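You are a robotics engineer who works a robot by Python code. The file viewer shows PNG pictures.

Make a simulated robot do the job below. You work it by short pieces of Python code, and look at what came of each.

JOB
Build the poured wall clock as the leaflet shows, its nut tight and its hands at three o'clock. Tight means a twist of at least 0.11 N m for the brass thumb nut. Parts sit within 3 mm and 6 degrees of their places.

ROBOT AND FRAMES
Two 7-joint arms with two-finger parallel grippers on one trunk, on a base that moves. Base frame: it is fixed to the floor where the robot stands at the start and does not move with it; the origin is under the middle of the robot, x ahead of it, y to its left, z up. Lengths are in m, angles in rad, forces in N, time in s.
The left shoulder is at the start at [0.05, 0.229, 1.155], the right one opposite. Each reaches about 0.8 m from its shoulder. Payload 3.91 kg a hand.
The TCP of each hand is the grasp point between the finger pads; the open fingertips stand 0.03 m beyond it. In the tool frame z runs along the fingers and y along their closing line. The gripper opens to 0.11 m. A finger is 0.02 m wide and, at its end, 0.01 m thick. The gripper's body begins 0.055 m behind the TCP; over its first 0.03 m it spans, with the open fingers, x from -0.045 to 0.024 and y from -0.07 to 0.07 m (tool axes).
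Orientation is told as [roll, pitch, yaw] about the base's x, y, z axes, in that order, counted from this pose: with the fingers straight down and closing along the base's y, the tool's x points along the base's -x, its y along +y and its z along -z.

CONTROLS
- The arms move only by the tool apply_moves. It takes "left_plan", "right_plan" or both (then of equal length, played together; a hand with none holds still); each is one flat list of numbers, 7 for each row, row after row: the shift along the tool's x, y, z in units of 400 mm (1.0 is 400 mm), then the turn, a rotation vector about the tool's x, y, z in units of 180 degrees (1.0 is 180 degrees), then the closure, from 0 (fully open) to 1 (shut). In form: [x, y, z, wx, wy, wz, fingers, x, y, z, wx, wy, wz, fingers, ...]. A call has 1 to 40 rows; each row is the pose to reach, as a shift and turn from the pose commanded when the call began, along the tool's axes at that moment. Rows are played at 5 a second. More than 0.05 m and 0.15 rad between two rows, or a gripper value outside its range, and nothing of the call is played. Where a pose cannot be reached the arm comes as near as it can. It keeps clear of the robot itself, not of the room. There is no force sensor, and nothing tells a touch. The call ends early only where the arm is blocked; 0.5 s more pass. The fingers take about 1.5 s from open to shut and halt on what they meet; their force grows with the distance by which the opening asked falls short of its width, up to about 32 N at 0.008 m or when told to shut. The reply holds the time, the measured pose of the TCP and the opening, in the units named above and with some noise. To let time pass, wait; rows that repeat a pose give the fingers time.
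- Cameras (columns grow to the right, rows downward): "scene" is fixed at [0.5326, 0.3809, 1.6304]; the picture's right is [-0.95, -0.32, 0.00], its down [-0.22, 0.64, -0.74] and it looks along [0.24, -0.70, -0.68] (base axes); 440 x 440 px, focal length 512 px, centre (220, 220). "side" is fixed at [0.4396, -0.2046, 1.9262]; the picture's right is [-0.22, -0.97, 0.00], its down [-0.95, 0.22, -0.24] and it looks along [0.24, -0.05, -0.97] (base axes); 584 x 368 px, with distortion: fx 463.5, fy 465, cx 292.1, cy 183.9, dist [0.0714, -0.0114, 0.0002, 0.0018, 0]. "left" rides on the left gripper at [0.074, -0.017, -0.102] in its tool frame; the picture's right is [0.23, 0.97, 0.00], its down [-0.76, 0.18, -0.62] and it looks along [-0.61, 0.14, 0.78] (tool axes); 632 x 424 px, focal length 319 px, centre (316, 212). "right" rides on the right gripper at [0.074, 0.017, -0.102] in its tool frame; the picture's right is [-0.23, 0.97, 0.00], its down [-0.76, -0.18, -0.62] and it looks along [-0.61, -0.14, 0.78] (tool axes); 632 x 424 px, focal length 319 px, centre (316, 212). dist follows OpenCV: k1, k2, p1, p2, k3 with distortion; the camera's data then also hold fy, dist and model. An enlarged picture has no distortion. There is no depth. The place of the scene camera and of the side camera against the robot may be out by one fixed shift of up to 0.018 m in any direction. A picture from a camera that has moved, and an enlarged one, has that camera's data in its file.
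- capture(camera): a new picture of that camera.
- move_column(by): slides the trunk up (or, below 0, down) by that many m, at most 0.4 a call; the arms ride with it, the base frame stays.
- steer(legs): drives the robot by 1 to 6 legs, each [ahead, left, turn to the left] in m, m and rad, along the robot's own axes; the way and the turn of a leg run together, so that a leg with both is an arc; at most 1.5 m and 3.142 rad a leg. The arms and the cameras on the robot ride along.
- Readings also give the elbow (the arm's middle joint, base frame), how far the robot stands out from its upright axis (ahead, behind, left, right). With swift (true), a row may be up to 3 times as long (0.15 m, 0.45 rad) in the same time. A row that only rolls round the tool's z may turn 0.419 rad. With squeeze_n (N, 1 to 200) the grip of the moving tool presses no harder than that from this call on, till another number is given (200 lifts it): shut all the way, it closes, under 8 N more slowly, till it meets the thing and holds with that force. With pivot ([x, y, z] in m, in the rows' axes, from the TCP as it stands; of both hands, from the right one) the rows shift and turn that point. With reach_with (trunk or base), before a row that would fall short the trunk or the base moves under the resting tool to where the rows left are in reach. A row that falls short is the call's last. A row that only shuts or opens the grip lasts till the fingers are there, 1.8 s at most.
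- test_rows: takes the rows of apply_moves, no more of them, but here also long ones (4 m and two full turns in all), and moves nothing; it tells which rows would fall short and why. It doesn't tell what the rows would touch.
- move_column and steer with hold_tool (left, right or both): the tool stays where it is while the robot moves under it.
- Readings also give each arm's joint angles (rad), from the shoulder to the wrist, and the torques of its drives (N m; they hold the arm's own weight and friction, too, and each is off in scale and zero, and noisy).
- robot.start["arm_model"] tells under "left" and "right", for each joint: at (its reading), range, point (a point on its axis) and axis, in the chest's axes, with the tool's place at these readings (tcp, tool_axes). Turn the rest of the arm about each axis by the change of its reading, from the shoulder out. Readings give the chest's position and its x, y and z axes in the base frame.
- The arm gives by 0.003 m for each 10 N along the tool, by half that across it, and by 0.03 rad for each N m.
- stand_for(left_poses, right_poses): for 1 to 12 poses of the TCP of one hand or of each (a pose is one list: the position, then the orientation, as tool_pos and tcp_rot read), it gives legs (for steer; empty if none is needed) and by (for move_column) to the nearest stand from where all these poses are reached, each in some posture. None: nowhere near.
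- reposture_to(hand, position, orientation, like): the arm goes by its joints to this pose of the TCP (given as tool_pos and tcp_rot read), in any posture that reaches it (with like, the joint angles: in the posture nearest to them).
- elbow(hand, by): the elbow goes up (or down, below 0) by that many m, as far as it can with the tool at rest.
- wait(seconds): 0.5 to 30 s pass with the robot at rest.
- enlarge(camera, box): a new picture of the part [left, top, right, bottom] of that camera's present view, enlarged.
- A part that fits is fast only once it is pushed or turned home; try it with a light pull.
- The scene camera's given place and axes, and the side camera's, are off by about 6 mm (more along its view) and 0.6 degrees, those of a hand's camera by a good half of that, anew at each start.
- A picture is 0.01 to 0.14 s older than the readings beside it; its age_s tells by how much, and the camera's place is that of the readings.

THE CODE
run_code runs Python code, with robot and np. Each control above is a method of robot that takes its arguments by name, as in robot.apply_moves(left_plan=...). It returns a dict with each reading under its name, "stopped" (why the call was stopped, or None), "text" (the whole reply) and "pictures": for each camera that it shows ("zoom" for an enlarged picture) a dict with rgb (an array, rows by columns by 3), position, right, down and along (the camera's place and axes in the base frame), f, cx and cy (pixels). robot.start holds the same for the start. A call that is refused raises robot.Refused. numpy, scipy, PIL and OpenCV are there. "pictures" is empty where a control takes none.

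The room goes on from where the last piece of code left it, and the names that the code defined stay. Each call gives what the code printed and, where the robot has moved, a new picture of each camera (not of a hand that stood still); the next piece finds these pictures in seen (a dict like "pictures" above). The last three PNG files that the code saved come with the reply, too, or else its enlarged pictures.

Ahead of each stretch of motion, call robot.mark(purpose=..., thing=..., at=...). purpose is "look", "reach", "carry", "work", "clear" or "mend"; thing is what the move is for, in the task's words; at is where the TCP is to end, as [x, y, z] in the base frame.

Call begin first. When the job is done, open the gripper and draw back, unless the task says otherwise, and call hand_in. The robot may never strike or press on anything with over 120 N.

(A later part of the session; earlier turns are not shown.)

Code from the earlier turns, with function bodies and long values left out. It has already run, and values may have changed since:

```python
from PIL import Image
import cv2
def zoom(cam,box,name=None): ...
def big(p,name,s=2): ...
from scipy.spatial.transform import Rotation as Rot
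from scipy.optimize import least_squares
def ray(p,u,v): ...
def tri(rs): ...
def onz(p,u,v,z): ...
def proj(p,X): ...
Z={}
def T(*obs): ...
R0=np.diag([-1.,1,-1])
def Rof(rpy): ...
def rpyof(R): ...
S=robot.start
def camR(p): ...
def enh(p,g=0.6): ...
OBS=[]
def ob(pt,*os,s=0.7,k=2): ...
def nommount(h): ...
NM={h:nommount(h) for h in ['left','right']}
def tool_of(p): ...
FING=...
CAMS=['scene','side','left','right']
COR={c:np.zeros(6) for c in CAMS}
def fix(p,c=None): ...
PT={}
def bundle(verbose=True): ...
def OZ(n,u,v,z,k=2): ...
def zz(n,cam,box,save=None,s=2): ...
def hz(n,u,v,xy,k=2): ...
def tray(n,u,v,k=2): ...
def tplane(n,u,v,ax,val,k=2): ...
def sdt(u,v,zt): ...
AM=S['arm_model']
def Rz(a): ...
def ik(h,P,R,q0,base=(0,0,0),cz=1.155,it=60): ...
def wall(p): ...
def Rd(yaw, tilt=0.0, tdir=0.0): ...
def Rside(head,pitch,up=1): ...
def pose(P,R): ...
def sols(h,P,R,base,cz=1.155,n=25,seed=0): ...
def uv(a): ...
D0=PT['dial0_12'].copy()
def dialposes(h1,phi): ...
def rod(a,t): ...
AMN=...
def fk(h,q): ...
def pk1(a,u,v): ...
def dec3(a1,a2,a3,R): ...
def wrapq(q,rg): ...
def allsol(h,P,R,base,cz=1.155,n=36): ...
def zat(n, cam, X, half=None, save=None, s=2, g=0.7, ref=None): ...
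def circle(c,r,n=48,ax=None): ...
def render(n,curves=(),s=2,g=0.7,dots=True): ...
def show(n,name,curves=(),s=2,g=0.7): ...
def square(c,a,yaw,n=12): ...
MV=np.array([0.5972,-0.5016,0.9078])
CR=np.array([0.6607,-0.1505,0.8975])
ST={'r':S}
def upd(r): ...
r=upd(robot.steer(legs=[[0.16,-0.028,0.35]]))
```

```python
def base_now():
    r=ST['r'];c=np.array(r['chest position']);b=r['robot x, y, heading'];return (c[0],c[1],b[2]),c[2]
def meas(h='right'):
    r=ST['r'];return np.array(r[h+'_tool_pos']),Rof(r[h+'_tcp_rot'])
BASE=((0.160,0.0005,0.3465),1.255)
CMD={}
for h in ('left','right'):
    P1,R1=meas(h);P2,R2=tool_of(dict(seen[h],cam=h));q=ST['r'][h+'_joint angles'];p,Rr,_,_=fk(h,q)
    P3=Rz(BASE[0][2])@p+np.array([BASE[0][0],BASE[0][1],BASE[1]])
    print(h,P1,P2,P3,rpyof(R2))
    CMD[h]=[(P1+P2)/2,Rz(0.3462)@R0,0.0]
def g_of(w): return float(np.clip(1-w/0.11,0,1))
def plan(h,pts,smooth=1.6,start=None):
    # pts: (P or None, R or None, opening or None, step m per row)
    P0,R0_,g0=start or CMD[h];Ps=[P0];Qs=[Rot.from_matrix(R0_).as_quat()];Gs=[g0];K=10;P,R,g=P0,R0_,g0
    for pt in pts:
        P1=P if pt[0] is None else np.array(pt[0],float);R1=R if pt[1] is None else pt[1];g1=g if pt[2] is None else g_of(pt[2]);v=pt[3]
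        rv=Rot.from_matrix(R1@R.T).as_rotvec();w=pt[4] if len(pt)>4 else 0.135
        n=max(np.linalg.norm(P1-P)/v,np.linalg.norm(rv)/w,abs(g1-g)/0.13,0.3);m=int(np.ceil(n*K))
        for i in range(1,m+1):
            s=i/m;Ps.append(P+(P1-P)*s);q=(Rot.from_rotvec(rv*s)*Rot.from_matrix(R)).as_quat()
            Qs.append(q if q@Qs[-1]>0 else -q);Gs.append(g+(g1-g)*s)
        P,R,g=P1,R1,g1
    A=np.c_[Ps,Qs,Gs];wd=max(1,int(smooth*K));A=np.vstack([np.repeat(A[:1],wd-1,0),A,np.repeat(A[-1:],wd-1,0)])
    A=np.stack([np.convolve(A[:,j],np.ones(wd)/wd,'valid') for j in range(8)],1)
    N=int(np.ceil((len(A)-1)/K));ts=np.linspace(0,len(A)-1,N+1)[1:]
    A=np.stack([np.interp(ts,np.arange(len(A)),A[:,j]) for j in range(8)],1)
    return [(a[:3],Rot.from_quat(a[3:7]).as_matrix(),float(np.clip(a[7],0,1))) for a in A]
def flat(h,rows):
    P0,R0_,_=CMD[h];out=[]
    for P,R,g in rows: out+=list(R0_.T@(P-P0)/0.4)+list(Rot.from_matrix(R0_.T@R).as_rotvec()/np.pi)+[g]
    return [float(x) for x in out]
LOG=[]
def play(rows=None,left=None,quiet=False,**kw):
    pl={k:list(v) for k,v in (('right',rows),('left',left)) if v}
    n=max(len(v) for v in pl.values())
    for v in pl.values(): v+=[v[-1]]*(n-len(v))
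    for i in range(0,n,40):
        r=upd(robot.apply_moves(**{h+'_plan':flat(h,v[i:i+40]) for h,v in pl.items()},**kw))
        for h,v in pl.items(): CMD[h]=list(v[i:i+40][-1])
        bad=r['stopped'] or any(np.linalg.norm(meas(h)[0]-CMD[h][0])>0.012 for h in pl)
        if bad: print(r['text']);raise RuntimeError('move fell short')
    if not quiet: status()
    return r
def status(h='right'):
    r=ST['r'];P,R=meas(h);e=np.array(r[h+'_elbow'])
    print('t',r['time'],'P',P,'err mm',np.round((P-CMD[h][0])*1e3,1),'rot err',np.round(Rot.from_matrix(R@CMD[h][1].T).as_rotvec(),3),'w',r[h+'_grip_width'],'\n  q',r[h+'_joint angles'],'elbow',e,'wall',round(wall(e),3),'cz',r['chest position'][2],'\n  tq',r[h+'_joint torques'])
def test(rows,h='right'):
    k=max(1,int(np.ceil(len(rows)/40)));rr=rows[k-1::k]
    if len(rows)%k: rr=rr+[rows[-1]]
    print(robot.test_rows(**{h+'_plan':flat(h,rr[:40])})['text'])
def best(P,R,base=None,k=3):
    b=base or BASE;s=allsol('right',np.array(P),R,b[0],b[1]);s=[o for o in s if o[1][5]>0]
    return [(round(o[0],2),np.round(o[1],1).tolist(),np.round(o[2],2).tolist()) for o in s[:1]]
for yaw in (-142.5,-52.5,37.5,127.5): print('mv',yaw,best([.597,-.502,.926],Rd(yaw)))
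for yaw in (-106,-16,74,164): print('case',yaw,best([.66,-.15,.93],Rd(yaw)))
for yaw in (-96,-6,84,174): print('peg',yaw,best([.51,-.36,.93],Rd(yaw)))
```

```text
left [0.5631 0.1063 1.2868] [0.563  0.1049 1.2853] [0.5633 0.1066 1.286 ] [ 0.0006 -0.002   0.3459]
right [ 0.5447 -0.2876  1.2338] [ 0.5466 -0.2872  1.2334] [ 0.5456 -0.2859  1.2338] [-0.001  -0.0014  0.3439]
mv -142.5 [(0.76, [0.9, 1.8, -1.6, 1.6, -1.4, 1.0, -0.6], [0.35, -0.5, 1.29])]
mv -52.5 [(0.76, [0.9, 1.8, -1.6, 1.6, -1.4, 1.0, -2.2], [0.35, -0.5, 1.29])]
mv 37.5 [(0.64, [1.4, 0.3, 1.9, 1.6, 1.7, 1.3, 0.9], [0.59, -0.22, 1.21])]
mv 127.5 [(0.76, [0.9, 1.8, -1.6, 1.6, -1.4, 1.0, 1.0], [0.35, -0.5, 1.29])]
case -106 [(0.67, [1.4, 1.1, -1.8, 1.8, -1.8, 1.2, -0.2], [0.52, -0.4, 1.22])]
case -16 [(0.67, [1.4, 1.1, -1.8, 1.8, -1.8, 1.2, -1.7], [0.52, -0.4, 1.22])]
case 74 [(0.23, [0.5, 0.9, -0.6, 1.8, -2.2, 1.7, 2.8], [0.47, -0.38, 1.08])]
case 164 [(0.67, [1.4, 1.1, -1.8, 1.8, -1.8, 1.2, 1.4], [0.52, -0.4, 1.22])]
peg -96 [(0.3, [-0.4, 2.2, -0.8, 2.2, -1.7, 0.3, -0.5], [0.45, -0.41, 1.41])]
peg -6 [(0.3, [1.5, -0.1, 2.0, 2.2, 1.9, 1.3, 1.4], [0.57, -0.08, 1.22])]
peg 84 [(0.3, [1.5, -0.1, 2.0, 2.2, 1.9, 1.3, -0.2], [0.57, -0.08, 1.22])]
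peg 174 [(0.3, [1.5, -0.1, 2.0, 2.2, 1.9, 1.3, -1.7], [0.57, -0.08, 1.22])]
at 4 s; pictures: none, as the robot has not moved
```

```python
Rm=Rd(-52.3)
rows=plan('right',[([.597,-.5,1.04],Rm,0.076,0.045),([.5972,-.5016,0.98],None,None,0.035),([.5972,-.5016,0.9285],None,None,0.018)])
lrows=plan('left',[([0.36,0.22,1.27],None,None,0.045),([0.27,0.42,1.24],Rz(0.35)@CMD['left'][1],None,0.045)])
test(rows);test(lrows,'left')
```

```text
every row is in reach
left hand would fall short: row 11, 12 (row 11: joint 1, 6 at its end (1 is at the shoulder); short by 0.006 m and 0.0 rad; another posture of the arm reaches the last pose; with reach_with the robot looks for a place from which the rows are in reach)
at 4 s; pictures: scene, side
```

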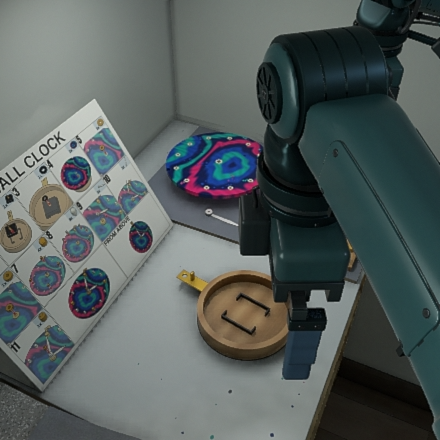

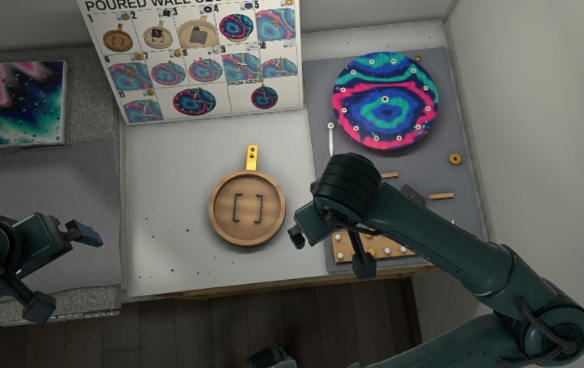

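```python
lrows=plan('left',[([0.40,0.25,1.2],None,None,0.045),([0.30,0.44,1.12],Rz(0.35)@CMD['left'][1],None,0.045)])
t=robot.test_rows(left_plan=flat('left',lrows))['text'];print(t)
if t.startswith('every'):
    robot.mark(purpose='reach',thing='clock movement',at=[0.5972,-0.5016,0.9285])
    play(rows,lrows);status('left')
    ST['right']=dict(ST['r']['pictures']['right'],cam='right') if 'right' in ST['r']['pictures'] else None
    print(ST['r']['pictures'].keys())
```

```text
every row is in reach
t 8.0 P [ 0.5965 -0.5003  0.9379] err mm [-0.7  1.3  9.4] rot err [ 0.018 -0.02  -0.005] w 0.0763 
  q [0.707, 1.829, -1.391, 1.59, -1.316, 0.897, -2.19] elbow [ 0.3568 -0.4992  1.3034] wall 0.15 cz 1.2572 
  tq [-1.67, 4.81, -0.75, 0.06, -0.24, -0.19, 0.11]
t 8.0 P [0.3    0.4408 1.1201] err mm [0.  0.8 0.1] rot err [ 0.001 -0.002 -0.003] w 0.11 
  q [1.848, 1.656, -1.62, 2.344, -1.429, 1.752, -2.093] elbow [0.0157 0.525  1.2537] wall 1.126 cz 1.2572 
  tq [2.78, -2.06, 5.12, -2.3, 0.14, 0.29, -0.13]
dict_keys([])
at 8 s; pictures: scene, right, left, side
```

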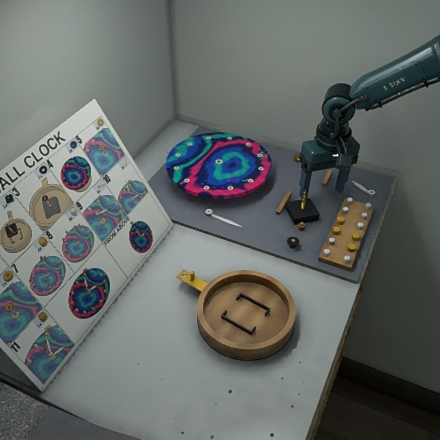

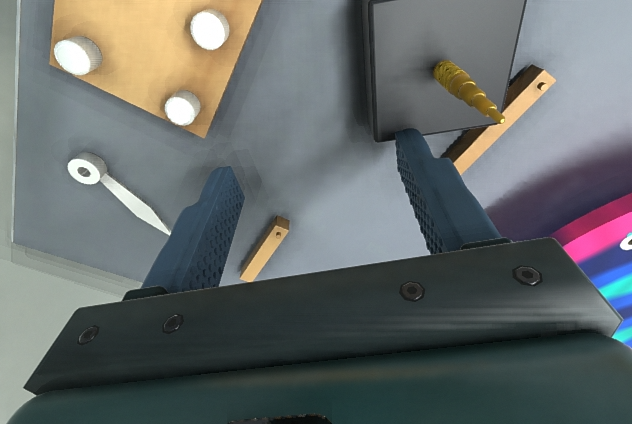

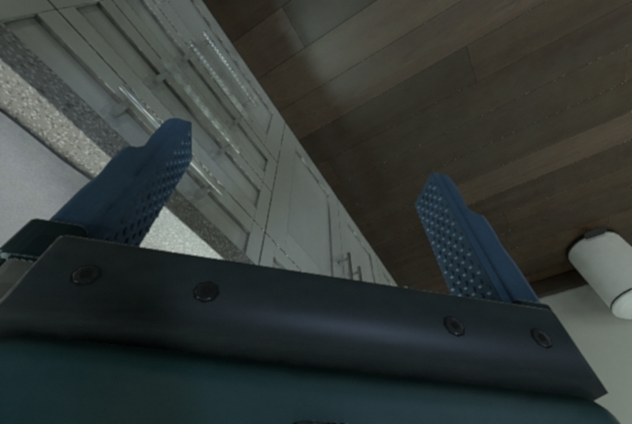

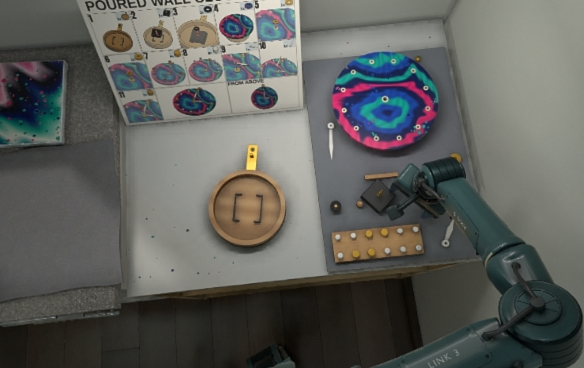

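```python
def refresh():
    for c in seen:
        if c!='zoom': ST[c]=dict(seen[c],cam=c)
zat('t1','side',[0.61,-0.44,0.91],save='a.png',g=0.5)
zat('t2','scene',[0.61,-0.44,0.91],save='b.png',g=0.5)
zz('t3','right',[330,0,600,180],'c.png')
```

```text
at 8 s; pictures: a.png, b.png, c.png
```

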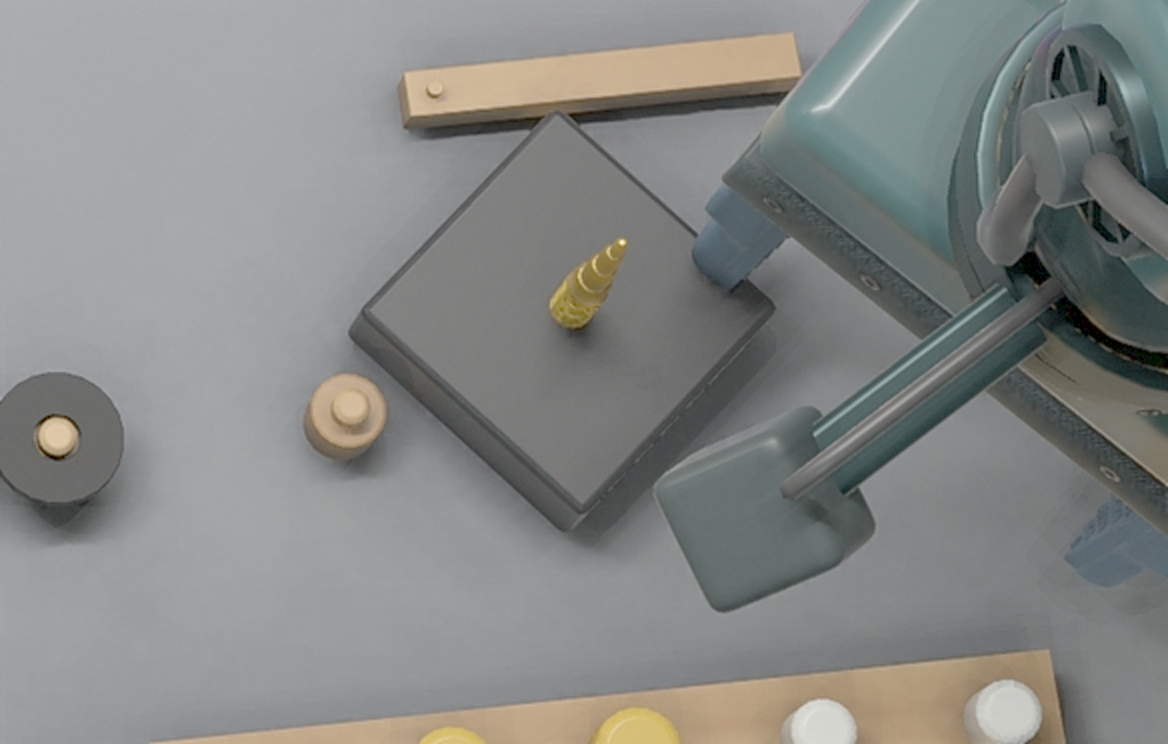

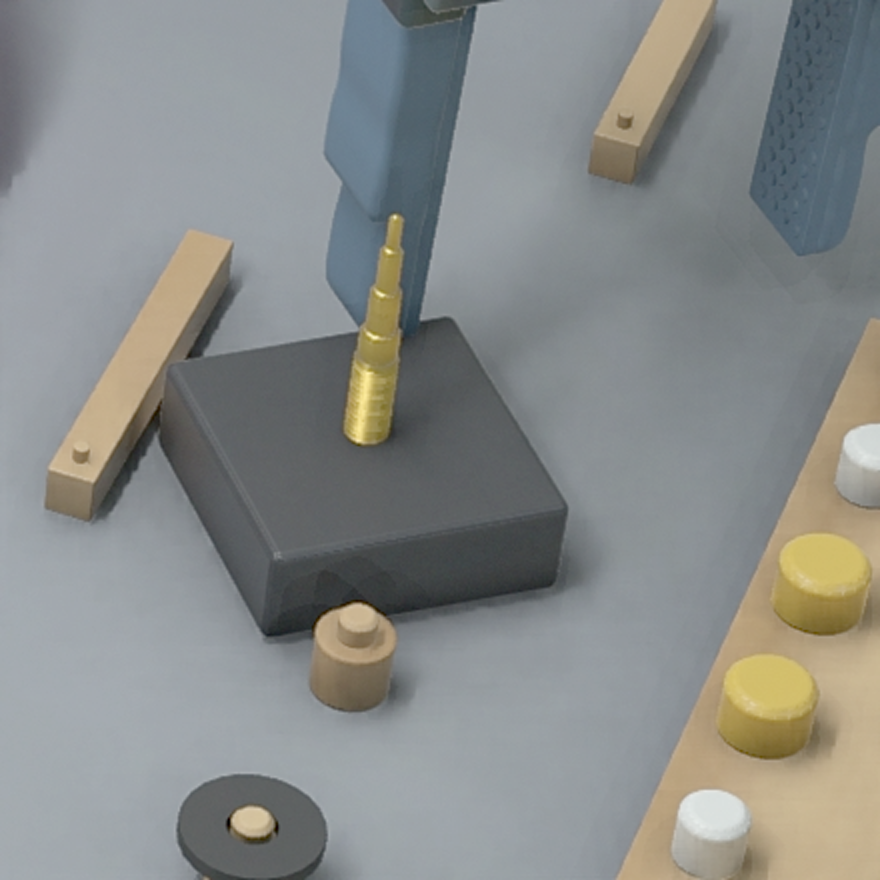

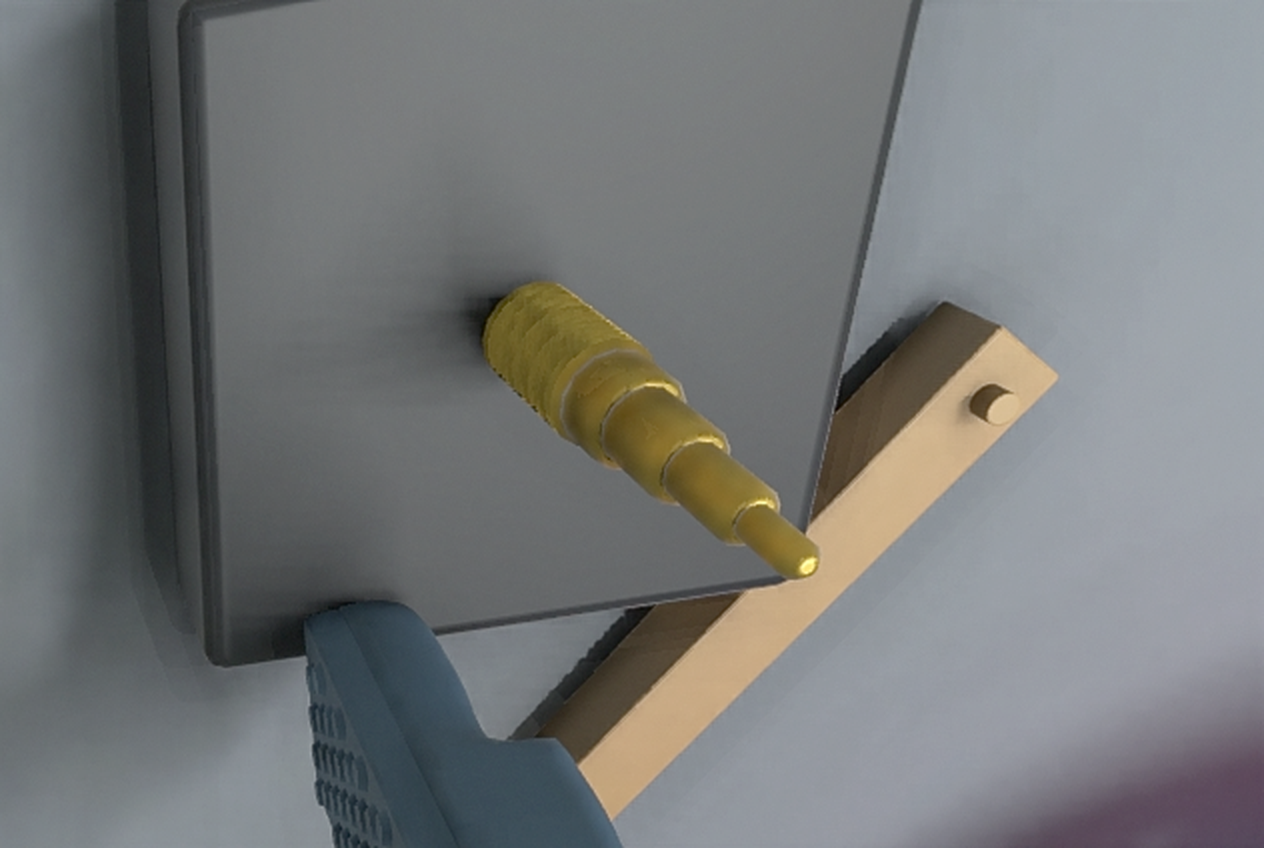

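```python
def TF(*obs,k=2): return tri([ray(fix(Z[n]),u/k,v/k) for n,u,v in obs])
print(TF(('t1',623,242),('t2',395,217),('t3',807,566)))
cs=np.array([OZ('t1',*p,0.9072) for p in [(558,110),(776,308),(584,514),(361,313)]]);print(cs,cs.mean(0))
ang=[np.degrees(np.arctan2(*(cs[i]-cs[(i+1)%4])[1::-1]))%90 for i in range(4)];print(ang)
MV=cs.mean(0);ymv=np.mean(ang)-90
Rm=Rd(ymv)
robot.mark(purpose='mend',thing='clock movement',at=[MV[0],MV[1],0.955])
rows=plan('right',[([.5972,-.5016,1.0],None,None,0.035),([MV[0],MV[1],1.0],Rm,0.072,0.035),([MV[0],MV[1],0.95],None,None,0.025)])
play(rows)
```

```text
(array([ 0.6242, -0.4399,  0.9597]), [0.0012, 0.0014, 0.0017])
[[ 0.6608 -0.4485  0.9072]
 [ 0.6154 -0.4781  0.9072]
 [ 0.5855 -0.4332  0.9072]
 [ 0.631  -0.4027  0.9072]] [ 0.6232 -0.4406  0.9072]
[np.float64(33.065581305347145), np.float64(33.62774638547039), np.float64(33.81601615440783), np.float64(33.06044535331691)]
t 9.9 P [ 0.623  -0.4385  0.9494] err mm [-0.2  2.1 -0.6] rot err [-0.002 -0.    -0.003] w 0.072 
  q [0.679, 1.768, -1.21, 1.709, -1.477, 1.035, -1.857] elbow [ 0.3678 -0.4938  1.289 ] wall 0.157 cz 1.2517 
  tq [2.78, 10.55, 4.19, -0.33, 0.21, -0.08, 0.02]
at 10 s; pictures: scene, right, side
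```

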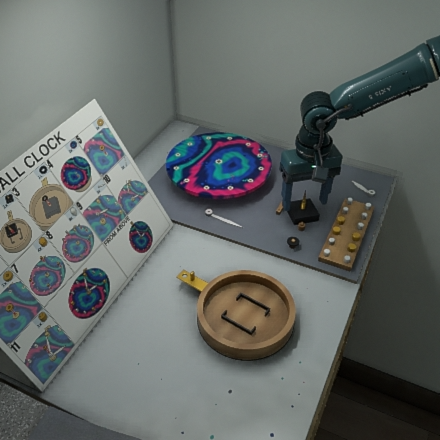

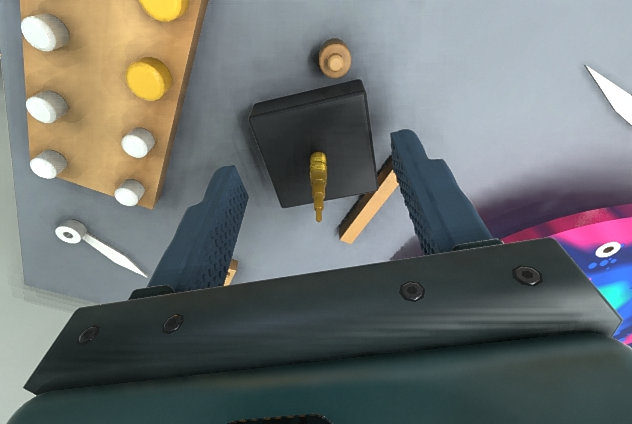

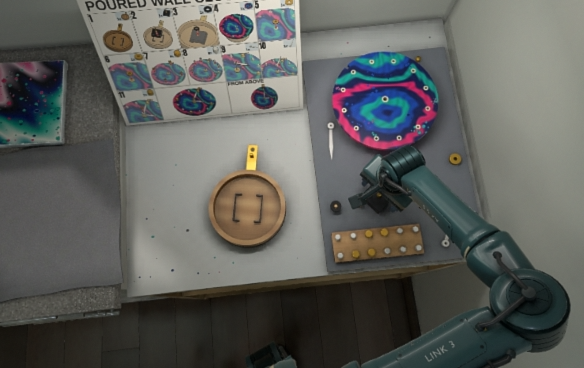

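```python
zz('r1','right',[200,30,480,250]);show('r1','a.png',[square(MV,0.055,ymv),np.array([[MV[0],MV[1],z] for z in np.linspace(.9075,.957,6)])],g=0.55)
zat('t2','scene',[0.62,-0.44,0.91],save='b.png',g=0.5)
Z['t4']=dict(Z['sd_parts']);Z['t5']=dict(Z['sc_parts'])
print('rest pin',TF(('t4',402,183),('t5',65,510)),'rest corner',TF(('t4',575,156),('t5',133,373)))
```

```text
rest pin (array([ 0.6713, -0.4286,  0.8997]), [0.0, 0.0]) rest corner (array([ 0.6676, -0.4988,  0.8975]), [0.0002, 0.0002])
at 10 s; pictures: a.png, b.png
```

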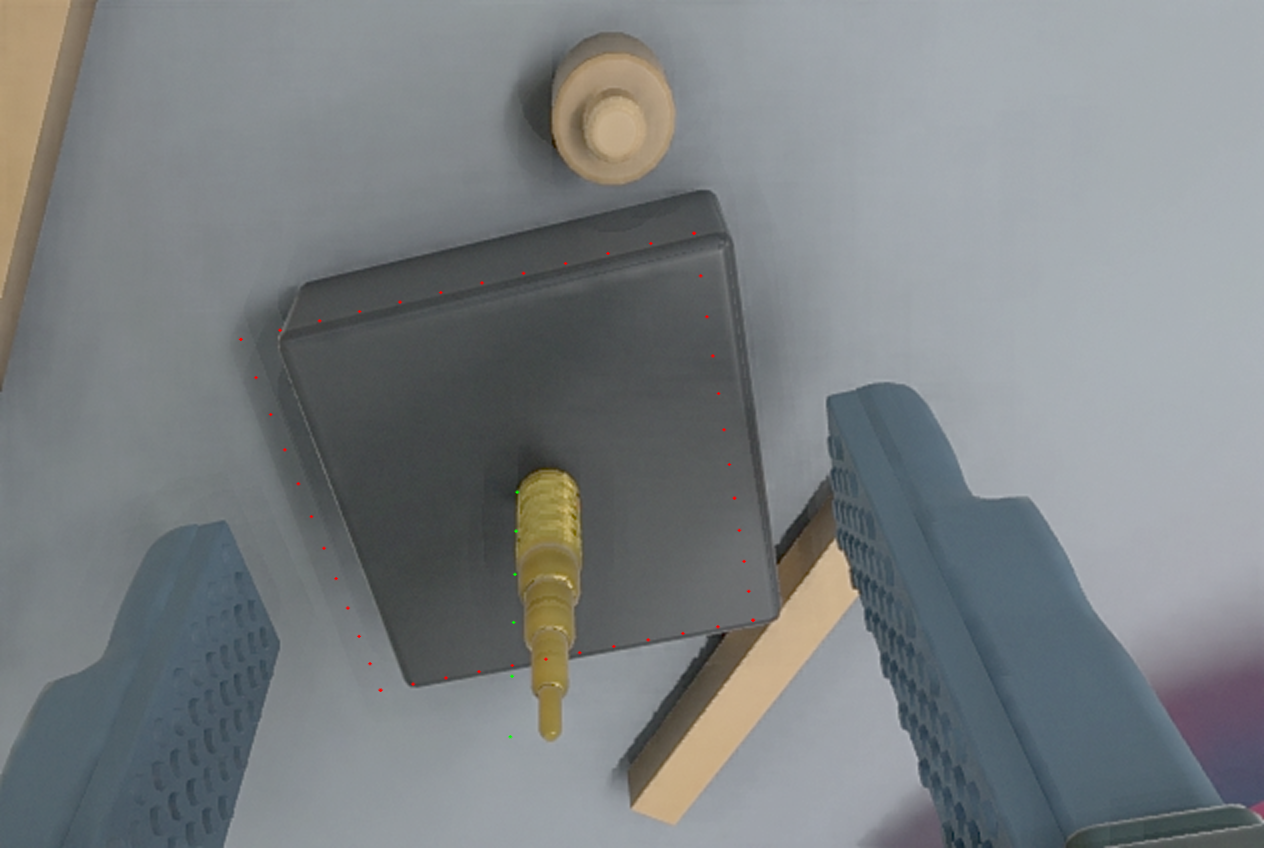

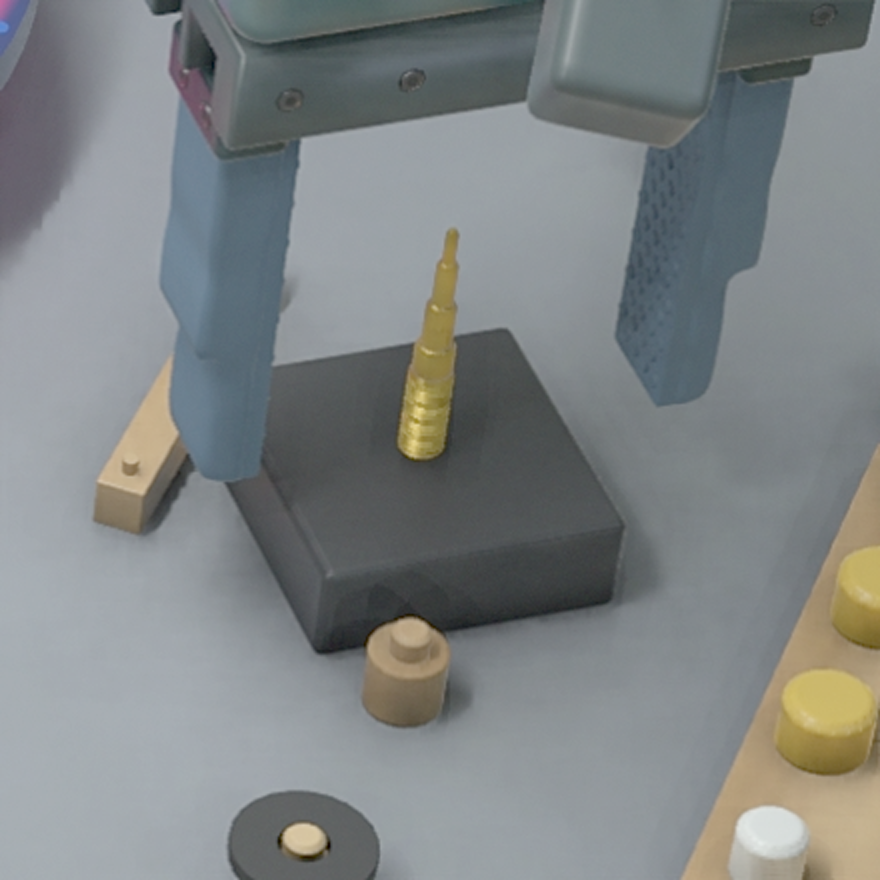

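```python
STOP={}
def newstop(name,h='right'):
    P1,R1=meas(h);p=dict(zoom(h,[0,0,632,424]),cam=h);P2,R2=tool_of(p)
    R=Rot.from_matrix([R1,R2]).mean().as_matrix()
    STOP[name]=dict(h=h,P=(P1+P2)/2,R=R,d=np.zeros(6),w=ST['r'][h+'_grip_width'],cmd=[np.array(x) for x in CMD[h]],P1=P1,P2=P2,q=ST['r'][h+'_joint angles'])
    ST['stop']=name;return STOP[name]
def spose(name,d=None):
    s=STOP[name];d=s['d'] if d is None else d
    return s['P']+d[:3],rodv(d[3:])@s['R']
def rodv(v):
    a=np.linalg.norm(v);return np.eye(3) if a<1e-12 else rod(v/a,a)
def fix(p,c=None,d=None):
    c=COR[p['cam']] if c is None else c
    if p.get('stop'):
        P,R=spose(p['stop'],d);t,Rm=NM[p['cam']];pos=P+R@t;Rc=R@Rm
    else: pos=p['position'];Rc=camR(p)
    Rn=Rc@rodv(c[3:]);q=dict(p);q.update(position=pos+Rc@c[:3],right=Rn[:,0],down=Rn[:,1],along=Rn[:,2]);return q
for h,ns in (('left',['l0','l1','lf1','lf2']),('right',['r0','rf1','rf2'])):
    P2,R2=tool_of(Z[ns[0]]);STOP['s0'+h]=dict(h=h,P=(P2+np.array(S[h+'_tool_pos']))/2,R=Rot.from_matrix([R2,Rof(S[h+'_tcp_rot'])]).mean().as_matrix(),d=np.zeros(6),w=0.11)
    for n in ns: Z[n]['stop']='s0'+h
TOBS=[(n,'s0'+Z[n]['cam'],t,u,v,3.) for n,t,u,v in FING]
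_zz,_zat=zz,zat
def zz(n,cam,box,save=None,s=2):
    _zz(n,cam,box,save,s)
    if cam=='right': Z[n]['stop']=ST['stop']
    return Z[n]
def zat(n,cam,X,half=None,save=None,s=2,g=0.7):
    ref=None
    if cam=='right': ref=dict(cam='right',stop=ST['stop'],f=319.4,cx=316.,cy=212.,rgb=np.zeros((424,632,1)))
    else: ref=dict(S['pictures'][cam],cam=cam)
    _zat(n,cam,X,half,None,ref=ref)
    if cam=='right': Z[n]['stop']=ST['stop']
    if save: show(n,save,s=s,g=g)
    return Z[n]
s=newstop('s1');print(s)
Z['r1']['stop']='s1';Z['sc1']=Z['t2']
zz('r1a','right',[0,0,330,290],'a.png');zz('r1b','right',[330,20,632,300],'b.png')
```

```text
{'h': 'right', 'P': array([ 0.624 , -0.4388,  0.9486]), 'R': array([[-0.5476,  0.8367,  0.0011],
       [ 0.8367,  0.5476, -0.002 ],
       [-0.0023, -0.0002, -1.    ]]), 'd': array([0., 0., 0., 0., 0., 0.]), 'w': 0.072, 'cmd': [array([ 0.6232, -0.4406,  0.95  ]), array([[-0.5504,  0.8349,  0.    ],
       [ 0.8349,  0.5504,  0.    ],
       [ 0.    ,  0.    , -1.    ]]), array(0.3455)], 'P1': array([ 0.623 , -0.4385,  0.9494]), 'P2': array([ 0.625 , -0.4391,  0.9478]), 'q': [0.679, 1.768, -1.21, 1.709, -1.477, 1.035, -1.857]}
at 10 s; pictures: a.png, b.png
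```

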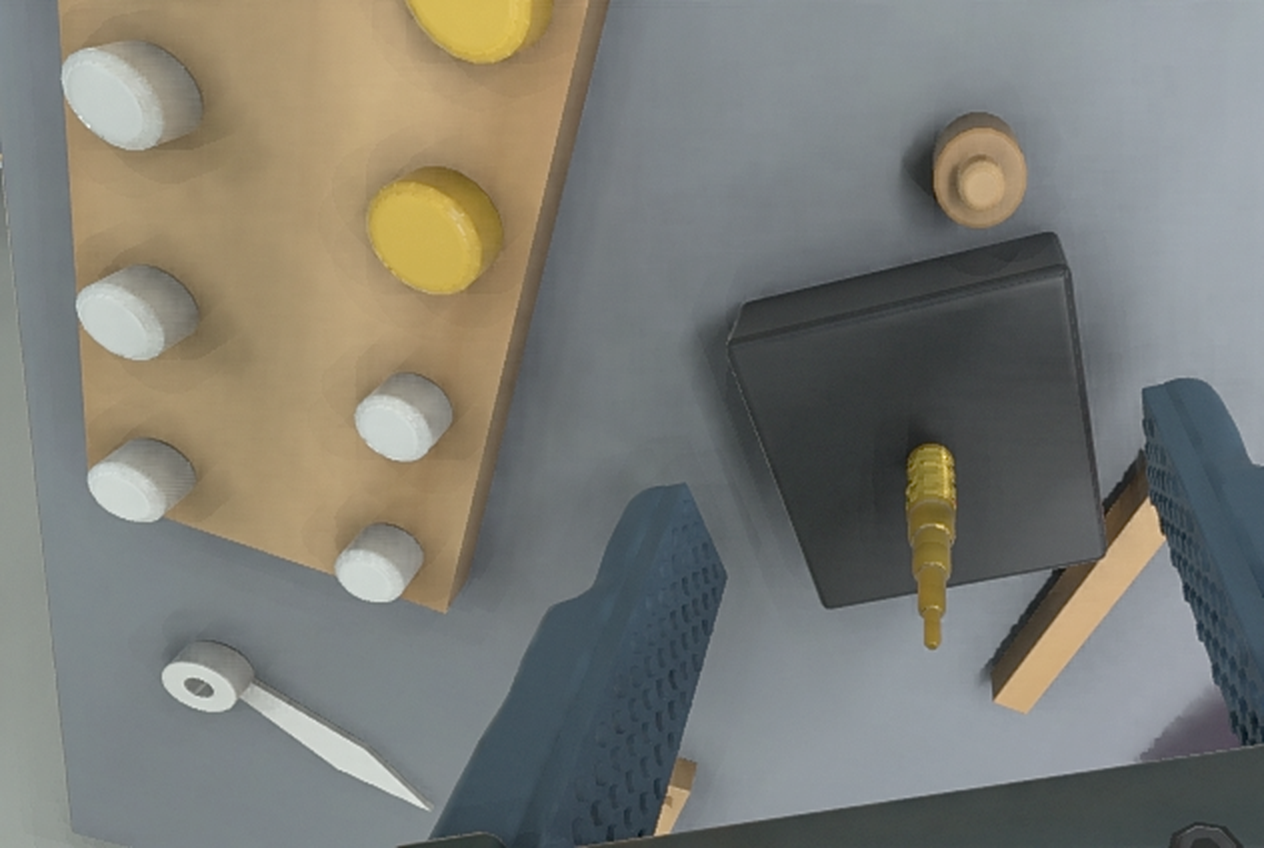

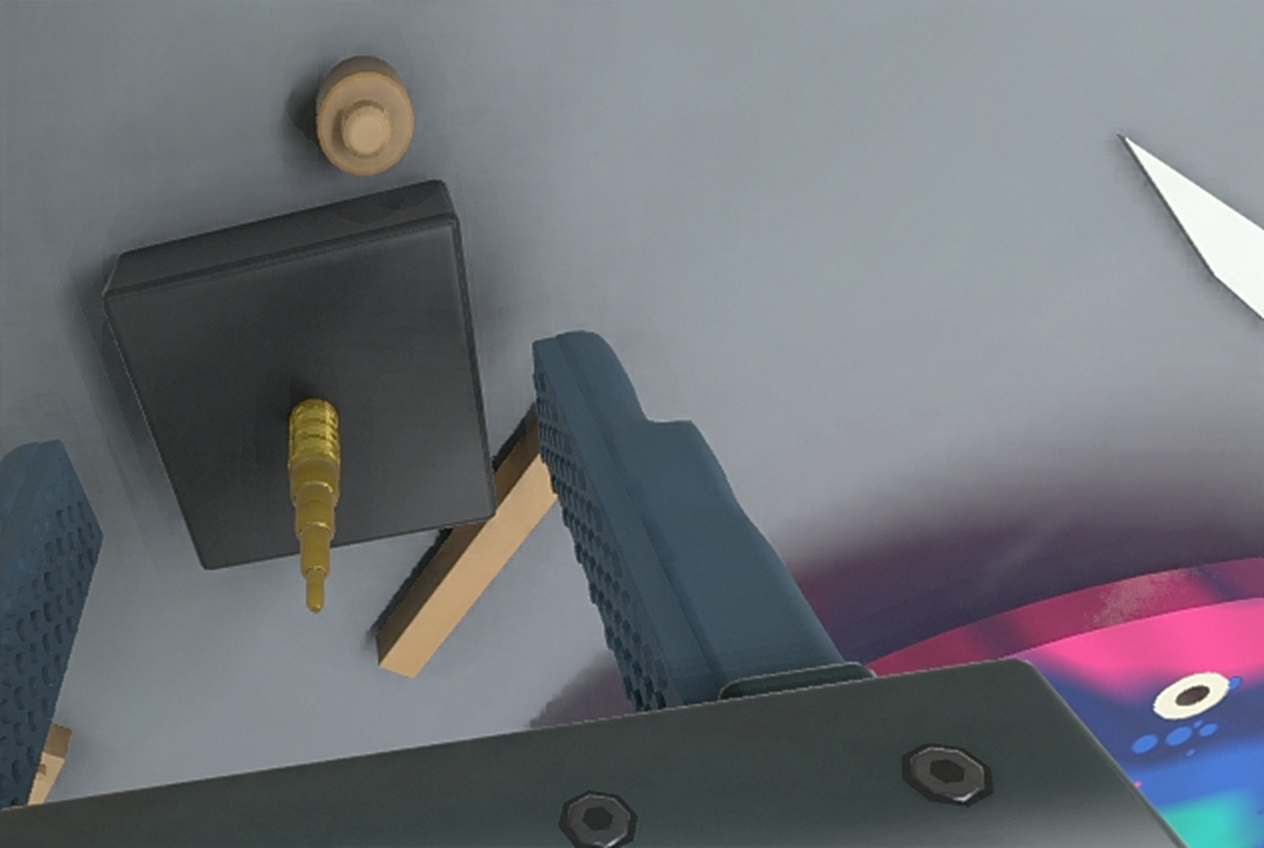

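```python
ob('hourhub',('r1a',199,687),s=.5);ob('hourtip',('r1a',432,810),s=1)
for n,p in dict(pegN_5=(126,489),pegN_4=(114,320),pegN_3=(102,104),pegF_5=(369,571),pegF_4=(392,424),pegF_3=(422,238)).items(): ob(n,('r1a',*p),s=1.5)
ob('post2',('r1a',981,184),('r1b',366,130),('sd_parts',361,335),('sc_parts',235,613),('l0',47,406),s=.8)
ob('restc',('r1a',1026,713),('sd_parts',575,156),('sc_parts',133,373),s=.8)
ob('trayc',('r1a',447,612),('sd_parts',697,451),('sc_parts',551,428),s=.8)
ob('mintip',('r1b',1122,136),s=1);ob('dial0_8',('r1b',1192,696),s=.5)
ob('spin1',('r1',550,734),('sc1',452,231),s=1)
w=0.072/2+.0005
TOBS+=[('r1','s1',(.01,-w,.03),227/2,521/2,2),('r1','s1',(-.01,-w,.03),280/2,641/2,2),('r1','s1',(.01,w,.03),828/2,395/2,2),
       ('sc1','s1',(-.01,-w,.03),616/2,334/2,1),('sc1','s1',(.01,-w,.03),659/2,406/2,1),('sc1','s1',(.01,w,.03),259/2,477/2,1)]
from scipy.sparse import lil_matrix
def bundle(verbose=True):
    names=sorted({o[1] for o in OBS});idx={n:i for i,n in enumerate(names)}
    X0=np.array([PT[n] if n in PT else tri([ray(fix(Z[o[0]]),o[2],o[3]) for o in OBS if o[1]==n])[0] for n in names])
    pics=sorted({o[0] for o in OBS});by={pn:[o for o in OBS if o[0]==pn] for pn in pics}
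    arr={pn:(np.array([idx[o[1]] for o in by[pn]]),np.array([[o[2],o[3]] for o in by[pn]]),np.array([[o[4]] for o in by[pn]])) for pn in pics}
    grp=[g for g in ([idx[n] for n in names if n.startswith(g)] for g in ('tab_','dial0_','peg','dial1_')) if g]
    sn=sorted({Z[p].get('stop') for p in pics if Z[p].get('stop')}|{t[1] for t in TOBS});n0=27+6*len(sn)
    def res(x,split=False):
        cor={c:x[6*i:6*i+6] for i,c in enumerate(CAMS)};sh=x[24:27];sd={s:x[27+6*i:33+6*i] for i,s in enumerate(sn)};X=x[n0:].reshape(-1,3);out=[]
        F={}
        def f(pn):
            if pn not in F: F[pn]=fix(Z[pn],cor[Z[pn]['cam']],sd.get(Z[pn].get('stop')))
            return F[pn]
        for pn in pics:
            i,uv_,s=arr[pn];out.append(((proj(f(pn),X[i])-uv_)/s).ravel())
        for n,st,t,u,v,s in TOBS:
            P,R=spose(st,sd[st]);out.append((proj(f(n),P+R@np.array(t))-[u,v])/s)
        for c,n in (('scene','sc_tab'),('side','sd_tab')):
            out.append((cor[c][:3]-camR(Z[n]).T@sh)/np.array([.005,.005,.008]));out.append(cor[c][3:]/0.008)
        for c in ('left','right'): out.append(cor[c][:3]/.003);out.append(cor[c][3:]/0.005)
        for s in sn: out.append(sd[s]/np.array([.0006]*3+[.001]*3))
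        out.append(sh/.008)
        for g in grp: out.append((X[g,2]-X[g,2].mean())/0.0002)
        return out if split else np.concatenate(out)
    x0=np.concatenate([COR[c] for c in CAMS]+[np.zeros(3)]+[STOP[s]['d'] for s in sn]+[X0.ravel()])
    r=least_squares(res,x0,loss='soft_l1',f_scale=2.,x_scale=0.001,max_nfev=25)
    for i,c in enumerate(CAMS): COR[c]=r.x[6*i:6*i+6]
    for i,s in enumerate(sn): STOP[s]['d']=r.x[27+6*i:33+6*i]
    for n in names: PT[n]=r.x[n0:].reshape(-1,3)[idx[n]]
    if verbose:
        o=res(r.x,True)
        for pn,e in zip(pics,o): print(pn,round(float(np.sqrt((e**2).mean())),2),end='; ')
        print('\nfingers',np.round(np.concatenate(o[len(pics):len(pics)+len(TOBS)]),1));print(COR);print({s:STOP[s]['d'] for s in sn})
bundle()
for n in ['tab_0','spin1','hourhub','dial0_12','cr_a','cr_b','cr_c','cr_d','lug','rubpost','pegN_0','restc','trayc']: print(n,PT[n])
P,R=spose('s1');print(P,R.T@(PT['spin1']-P))
```

```text
l0 0.66; l1 0.28; r0 0.57; r1 0.18; r1a 0.9; r1b 53.66; sc1 0.31; sc_case 0.17; sc_dial 15.51; sc_parts 0.48; sc_tab 0.39; sd_case 0.22; sd_dial 16.94; sd_parts 0.78; sd_tab 0.38; 
fingers [ 0.2 -0.3  0.3 -1.  -0.7  1.  -0.3  0.1 -0.1  1.2 -1.7 -0.2  0.7  0.7  0.5 -1.2 -0.7 -1.   0.4  1.2 -0.5 -0.8 -0.9  0.6 -0.6  0.8  0.6 -1. ]
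{'scene': array([ 0.007 ,  0.0119,  0.0018,  0.0009, -0.0041, -0.0037]), 'side': array([-0.0037,  0.0034,  0.0092,  0.0057, -0.0022, -0.0135]), 'left': array([ 0.001 , -0.0009,  0.0007,  0.0032,  0.0014, -0.0035]), 'right': array([ 0.0005, -0.0019, -0.0009, -0.0037,  0.0021, -0.0025])}
{'s0left': array([ 0.0001,  0.0004,  0.0005, -0.0003,  0.0001,  0.0005]), 's0right': array([ 0.0005,  0.0007,  0.0002,  0.0002, -0.0002,  0.0015]), 's1': array([-0.0005, -0.0019, -0.0009, -0.0002,  0.0004, -0.0016])}
tab_0 [ 0.5511 -0.0928  0.8808]
spin1 [ 0.6256 -0.4414  0.9553]
hourhub [ 0.4946 -0.5563  0.8964]
dial0_12 [ 0.8354 -0.5032  0.9353]
cr_a [ 0.6996 -0.1265  0.9001]
cr_b [ 0.6833 -0.1868  0.8981]
cr_c [ 0.6231 -0.1698  0.8978]
cr_d [ 0.6393 -0.1098  0.9003]
lug [ 0.7724 -0.1795  0.9275]
rubpost [ 0.6228 -0.3405  0.9062]
pegN_0 [ 0.5147 -0.3245  0.91  ]
restc [ 0.6701 -0.4975  0.8985]
trayc [ 0.5467 -0.511   0.9001]
[ 0.6235 -0.4407  0.9477] [-0.0017  0.0014 -0.0076]
at 10 s; pictures: none, as the robot has not moved
```

```python
print([ (i,np.round(proj(fix(Z['r1b']),PT[f'dial0_{i}'])*2)) for i in (6,7,8)])
OBS[:]=[o if not(o[0]=='r1b' and o[1]=='dial0_8') else ('r1b','dial0_7')+o[2:] for o in OBS]
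bundle()
for n in ['tab_0','spin1','hourhub','dial0_12','cr_a','cr_b','cr_c','cr_d','lug','rubpost','pegN_0','restc','trayc']: print(n,PT[n])
P,R=spose('s1');print(P,R.T@(PT['spin1']-P))
```

```text
[(6, array([ 646., 1035.])), (7, array([704., 919.])), (8, array([1061.,  697.]))]
l0 0.56; l1 0.29; r0 0.53; r1 0.24; r1a 0.71; r1b 219.94; sc1 0.4; sc_case 0.2; sc_dial 0.82; sc_parts 0.54; sc_tab 0.36; sd_case 0.26; sd_dial 0.79; sd_parts 0.51; sd_tab 0.44; 
fingers [ 0.3 -0.2  0.4 -0.9 -0.7  0.7 -0.3 -0.1  0.2  0.9 -1.3 -0.4  0.2  0.4  0.2 -1.2 -0.4 -1.1  0.7  1.  -0.5 -0.9 -1.  -0.1 -0.7  0.4  0.5 -1.6]
{'scene': array([ 0.0034,  0.0075,  0.0019, -0.004 , -0.0009, -0.0055]), 'side': array([-0.0001,  0.0025,  0.0093,  0.005 , -0.0054, -0.0116]), 'left': array([ 0.0008, -0.0011,  0.0006,  0.0022,  0.0023, -0.0026]), 'right': array([-0.0002, -0.002 , -0.0013, -0.0049,  0.0057, -0.0015])}
{'s0left': array([ 0.0002,  0.0002,  0.0006, -0.0001,  0.0001,  0.0005]), 's0right': array([ 0.0004,  0.0004, -0.0004, -0.0001,  0.0004,  0.0009]), 's1': array([-0.0006, -0.0006, -0.0001, -0.0005, -0.0004, -0.0009])}
tab_0 [ 0.5513 -0.0926  0.8811]
spin1 [ 0.6258 -0.4412  0.955 ]
hourhub [ 0.4944 -0.5559  0.8964]
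dial0_12 [ 0.8358 -0.5042  0.9328]
cr_a [ 0.7    -0.1266  0.8997]
cr_b [ 0.6836 -0.1869  0.8977]
cr_c [ 0.6234 -0.1699  0.8977]
cr_d [ 0.6397 -0.1098  0.9003]
lug [ 0.7729 -0.1798  0.9267]
rubpost [ 0.6229 -0.3405  0.9059]
pegN_0 [ 0.5147 -0.3242  0.9102]
restc [ 0.6702 -0.4969  0.8986]
trayc [ 0.5465 -0.5107  0.8999]
[ 0.6234 -0.4394  0.9484] [-0.0028  0.001  -0.0065]
at 10 s; pictures: none, as the robot has not moved
```

```python
OBS[:]=[o if not(o[0]=='r1b' and o[1]=='dial0_7') else ('r1b','dial0_9')+o[2:] for o in OBS]
bundle()
for n in ['tab_0','spin1','hourhub','dial0_12','cr_a','cr_b','cr_c','cr_d','lug','rubpost','pegN_0','restc','trayc']: print(n,PT[n])
P,R=spose('s1');print(P,R.T@(PT['spin1']-P))
show('r1','a.png',[square([*PT['spin1'][:2],0.908],0.055,ymv),np.array([[*PT['spin1'][:2],z] for z in np.linspace(.908,.957,6)])],g=0.55)
```

```text
l0 0.56; l1 0.3; r0 0.46; r1 0.1; r1a 0.67; r1b 0.18; sc1 0.17; sc_case 0.2; sc_dial 0.36; sc_parts 0.52; sc_tab 0.36; sd_case 0.26; sd_dial 0.57; sd_parts 0.39; sd_tab 0.4; 
fingers [ 0.2  0.   0.2 -0.7 -0.5  0.6 -0.1 -0.3 -0.2  0.9 -1.7 -0.5  0.3  0.9  0.2 -0.9 -0.7 -1.1  0.4  1.1 -0.6 -0.7 -1.9  0.2 -1.4  0.5  0.2 -0.8]
{'scene': array([ 0.0023,  0.0083,  0.0007, -0.0029, -0.    , -0.0033]), 'side': array([-0.    ,  0.0053,  0.0077,  0.0081, -0.0048, -0.0094]), 'left': array([ 0.001 , -0.0011,  0.0007,  0.002 ,  0.0013, -0.0014]), 'right': array([ 0.0003, -0.0018, -0.0011, -0.0029,  0.0035, -0.0036])}
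{'s0left': array([ 0.0003,  0.0003,  0.0004, -0.0001,  0.0001,  0.0003]), 's0right': array([ 0.0002,  0.0001, -0.0002,  0.0003,  0.0001, -0.0001]), 's1': array([-0.0006, -0.0004, -0.0002, -0.0005,  0.0002,  0.0002])}
tab_0 [ 0.552  -0.0928  0.8797]
spin1 [ 0.6255 -0.4396  0.9565]
hourhub [ 0.494  -0.5569  0.8957]
dial0_12 [ 0.8363 -0.5062  0.9321]
cr_a [ 0.701  -0.1272  0.8986]
cr_b [ 0.6844 -0.1876  0.8965]
cr_c [ 0.624  -0.1704  0.8965]
cr_d [ 0.6405 -0.1102  0.8991]
lug [ 0.7739 -0.1807  0.9258]
rubpost [ 0.6232 -0.3414  0.9048]
pegN_0 [ 0.5146 -0.3248  0.9093]
restc [ 0.6705 -0.4977  0.8976]
trayc [ 0.5462 -0.512   0.8986]
[ 0.6235 -0.4392  0.9484] [-0.0014  0.0015 -0.0081]
at 10 s; pictures: a.png
```

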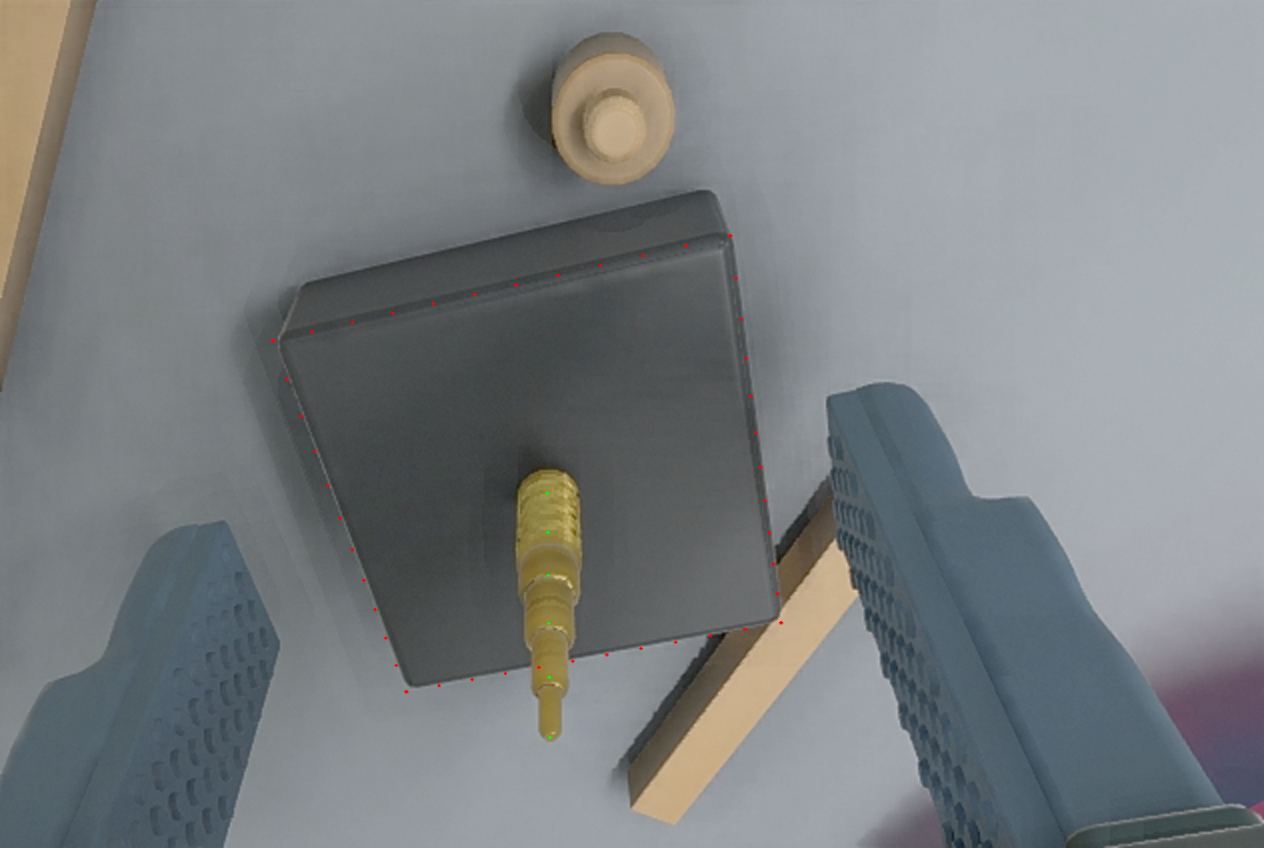

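```python
def anchor(name=None):
    P,R=spose(name or ST['stop']);CMD['right'][0]=P.copy()
anchor('s1')
MV=np.array([*PT['spin1'][:2],0.908])
robot.mark(purpose='reach',thing='clock movement',at=[MV[0],MV[1],0.9292])
rows=plan('right',[([MV[0],MV[1],0.9292],None,0.066,0.012)])
rows+=[(rows[-1][0],rows[-1][1],1.0)]
play(rows,squeeze_n=25)
newstop('s2');zat('t1','right',MV,half=120);show('t1','a.png',[square(MV,0.055,ymv)],g=.55)
```

```text
t 11.9 P [ 0.6246 -0.4408  0.9291] err mm [-0.9 -1.2 -0.1] rot err [-0.001  0.001 -0.003] w 0.0552 
  q [0.658, 1.733, -1.23, 1.677, -1.487, 0.997, -1.861] elbow [ 0.3788 -0.493   1.282 ] wall 0.159 cz 1.2517 
  tq [3.28, 10.8, 4.16, -0.33, 0.21, -0.03, 0.02]
at 12 s; pictures: scene, right, side, a.png
```

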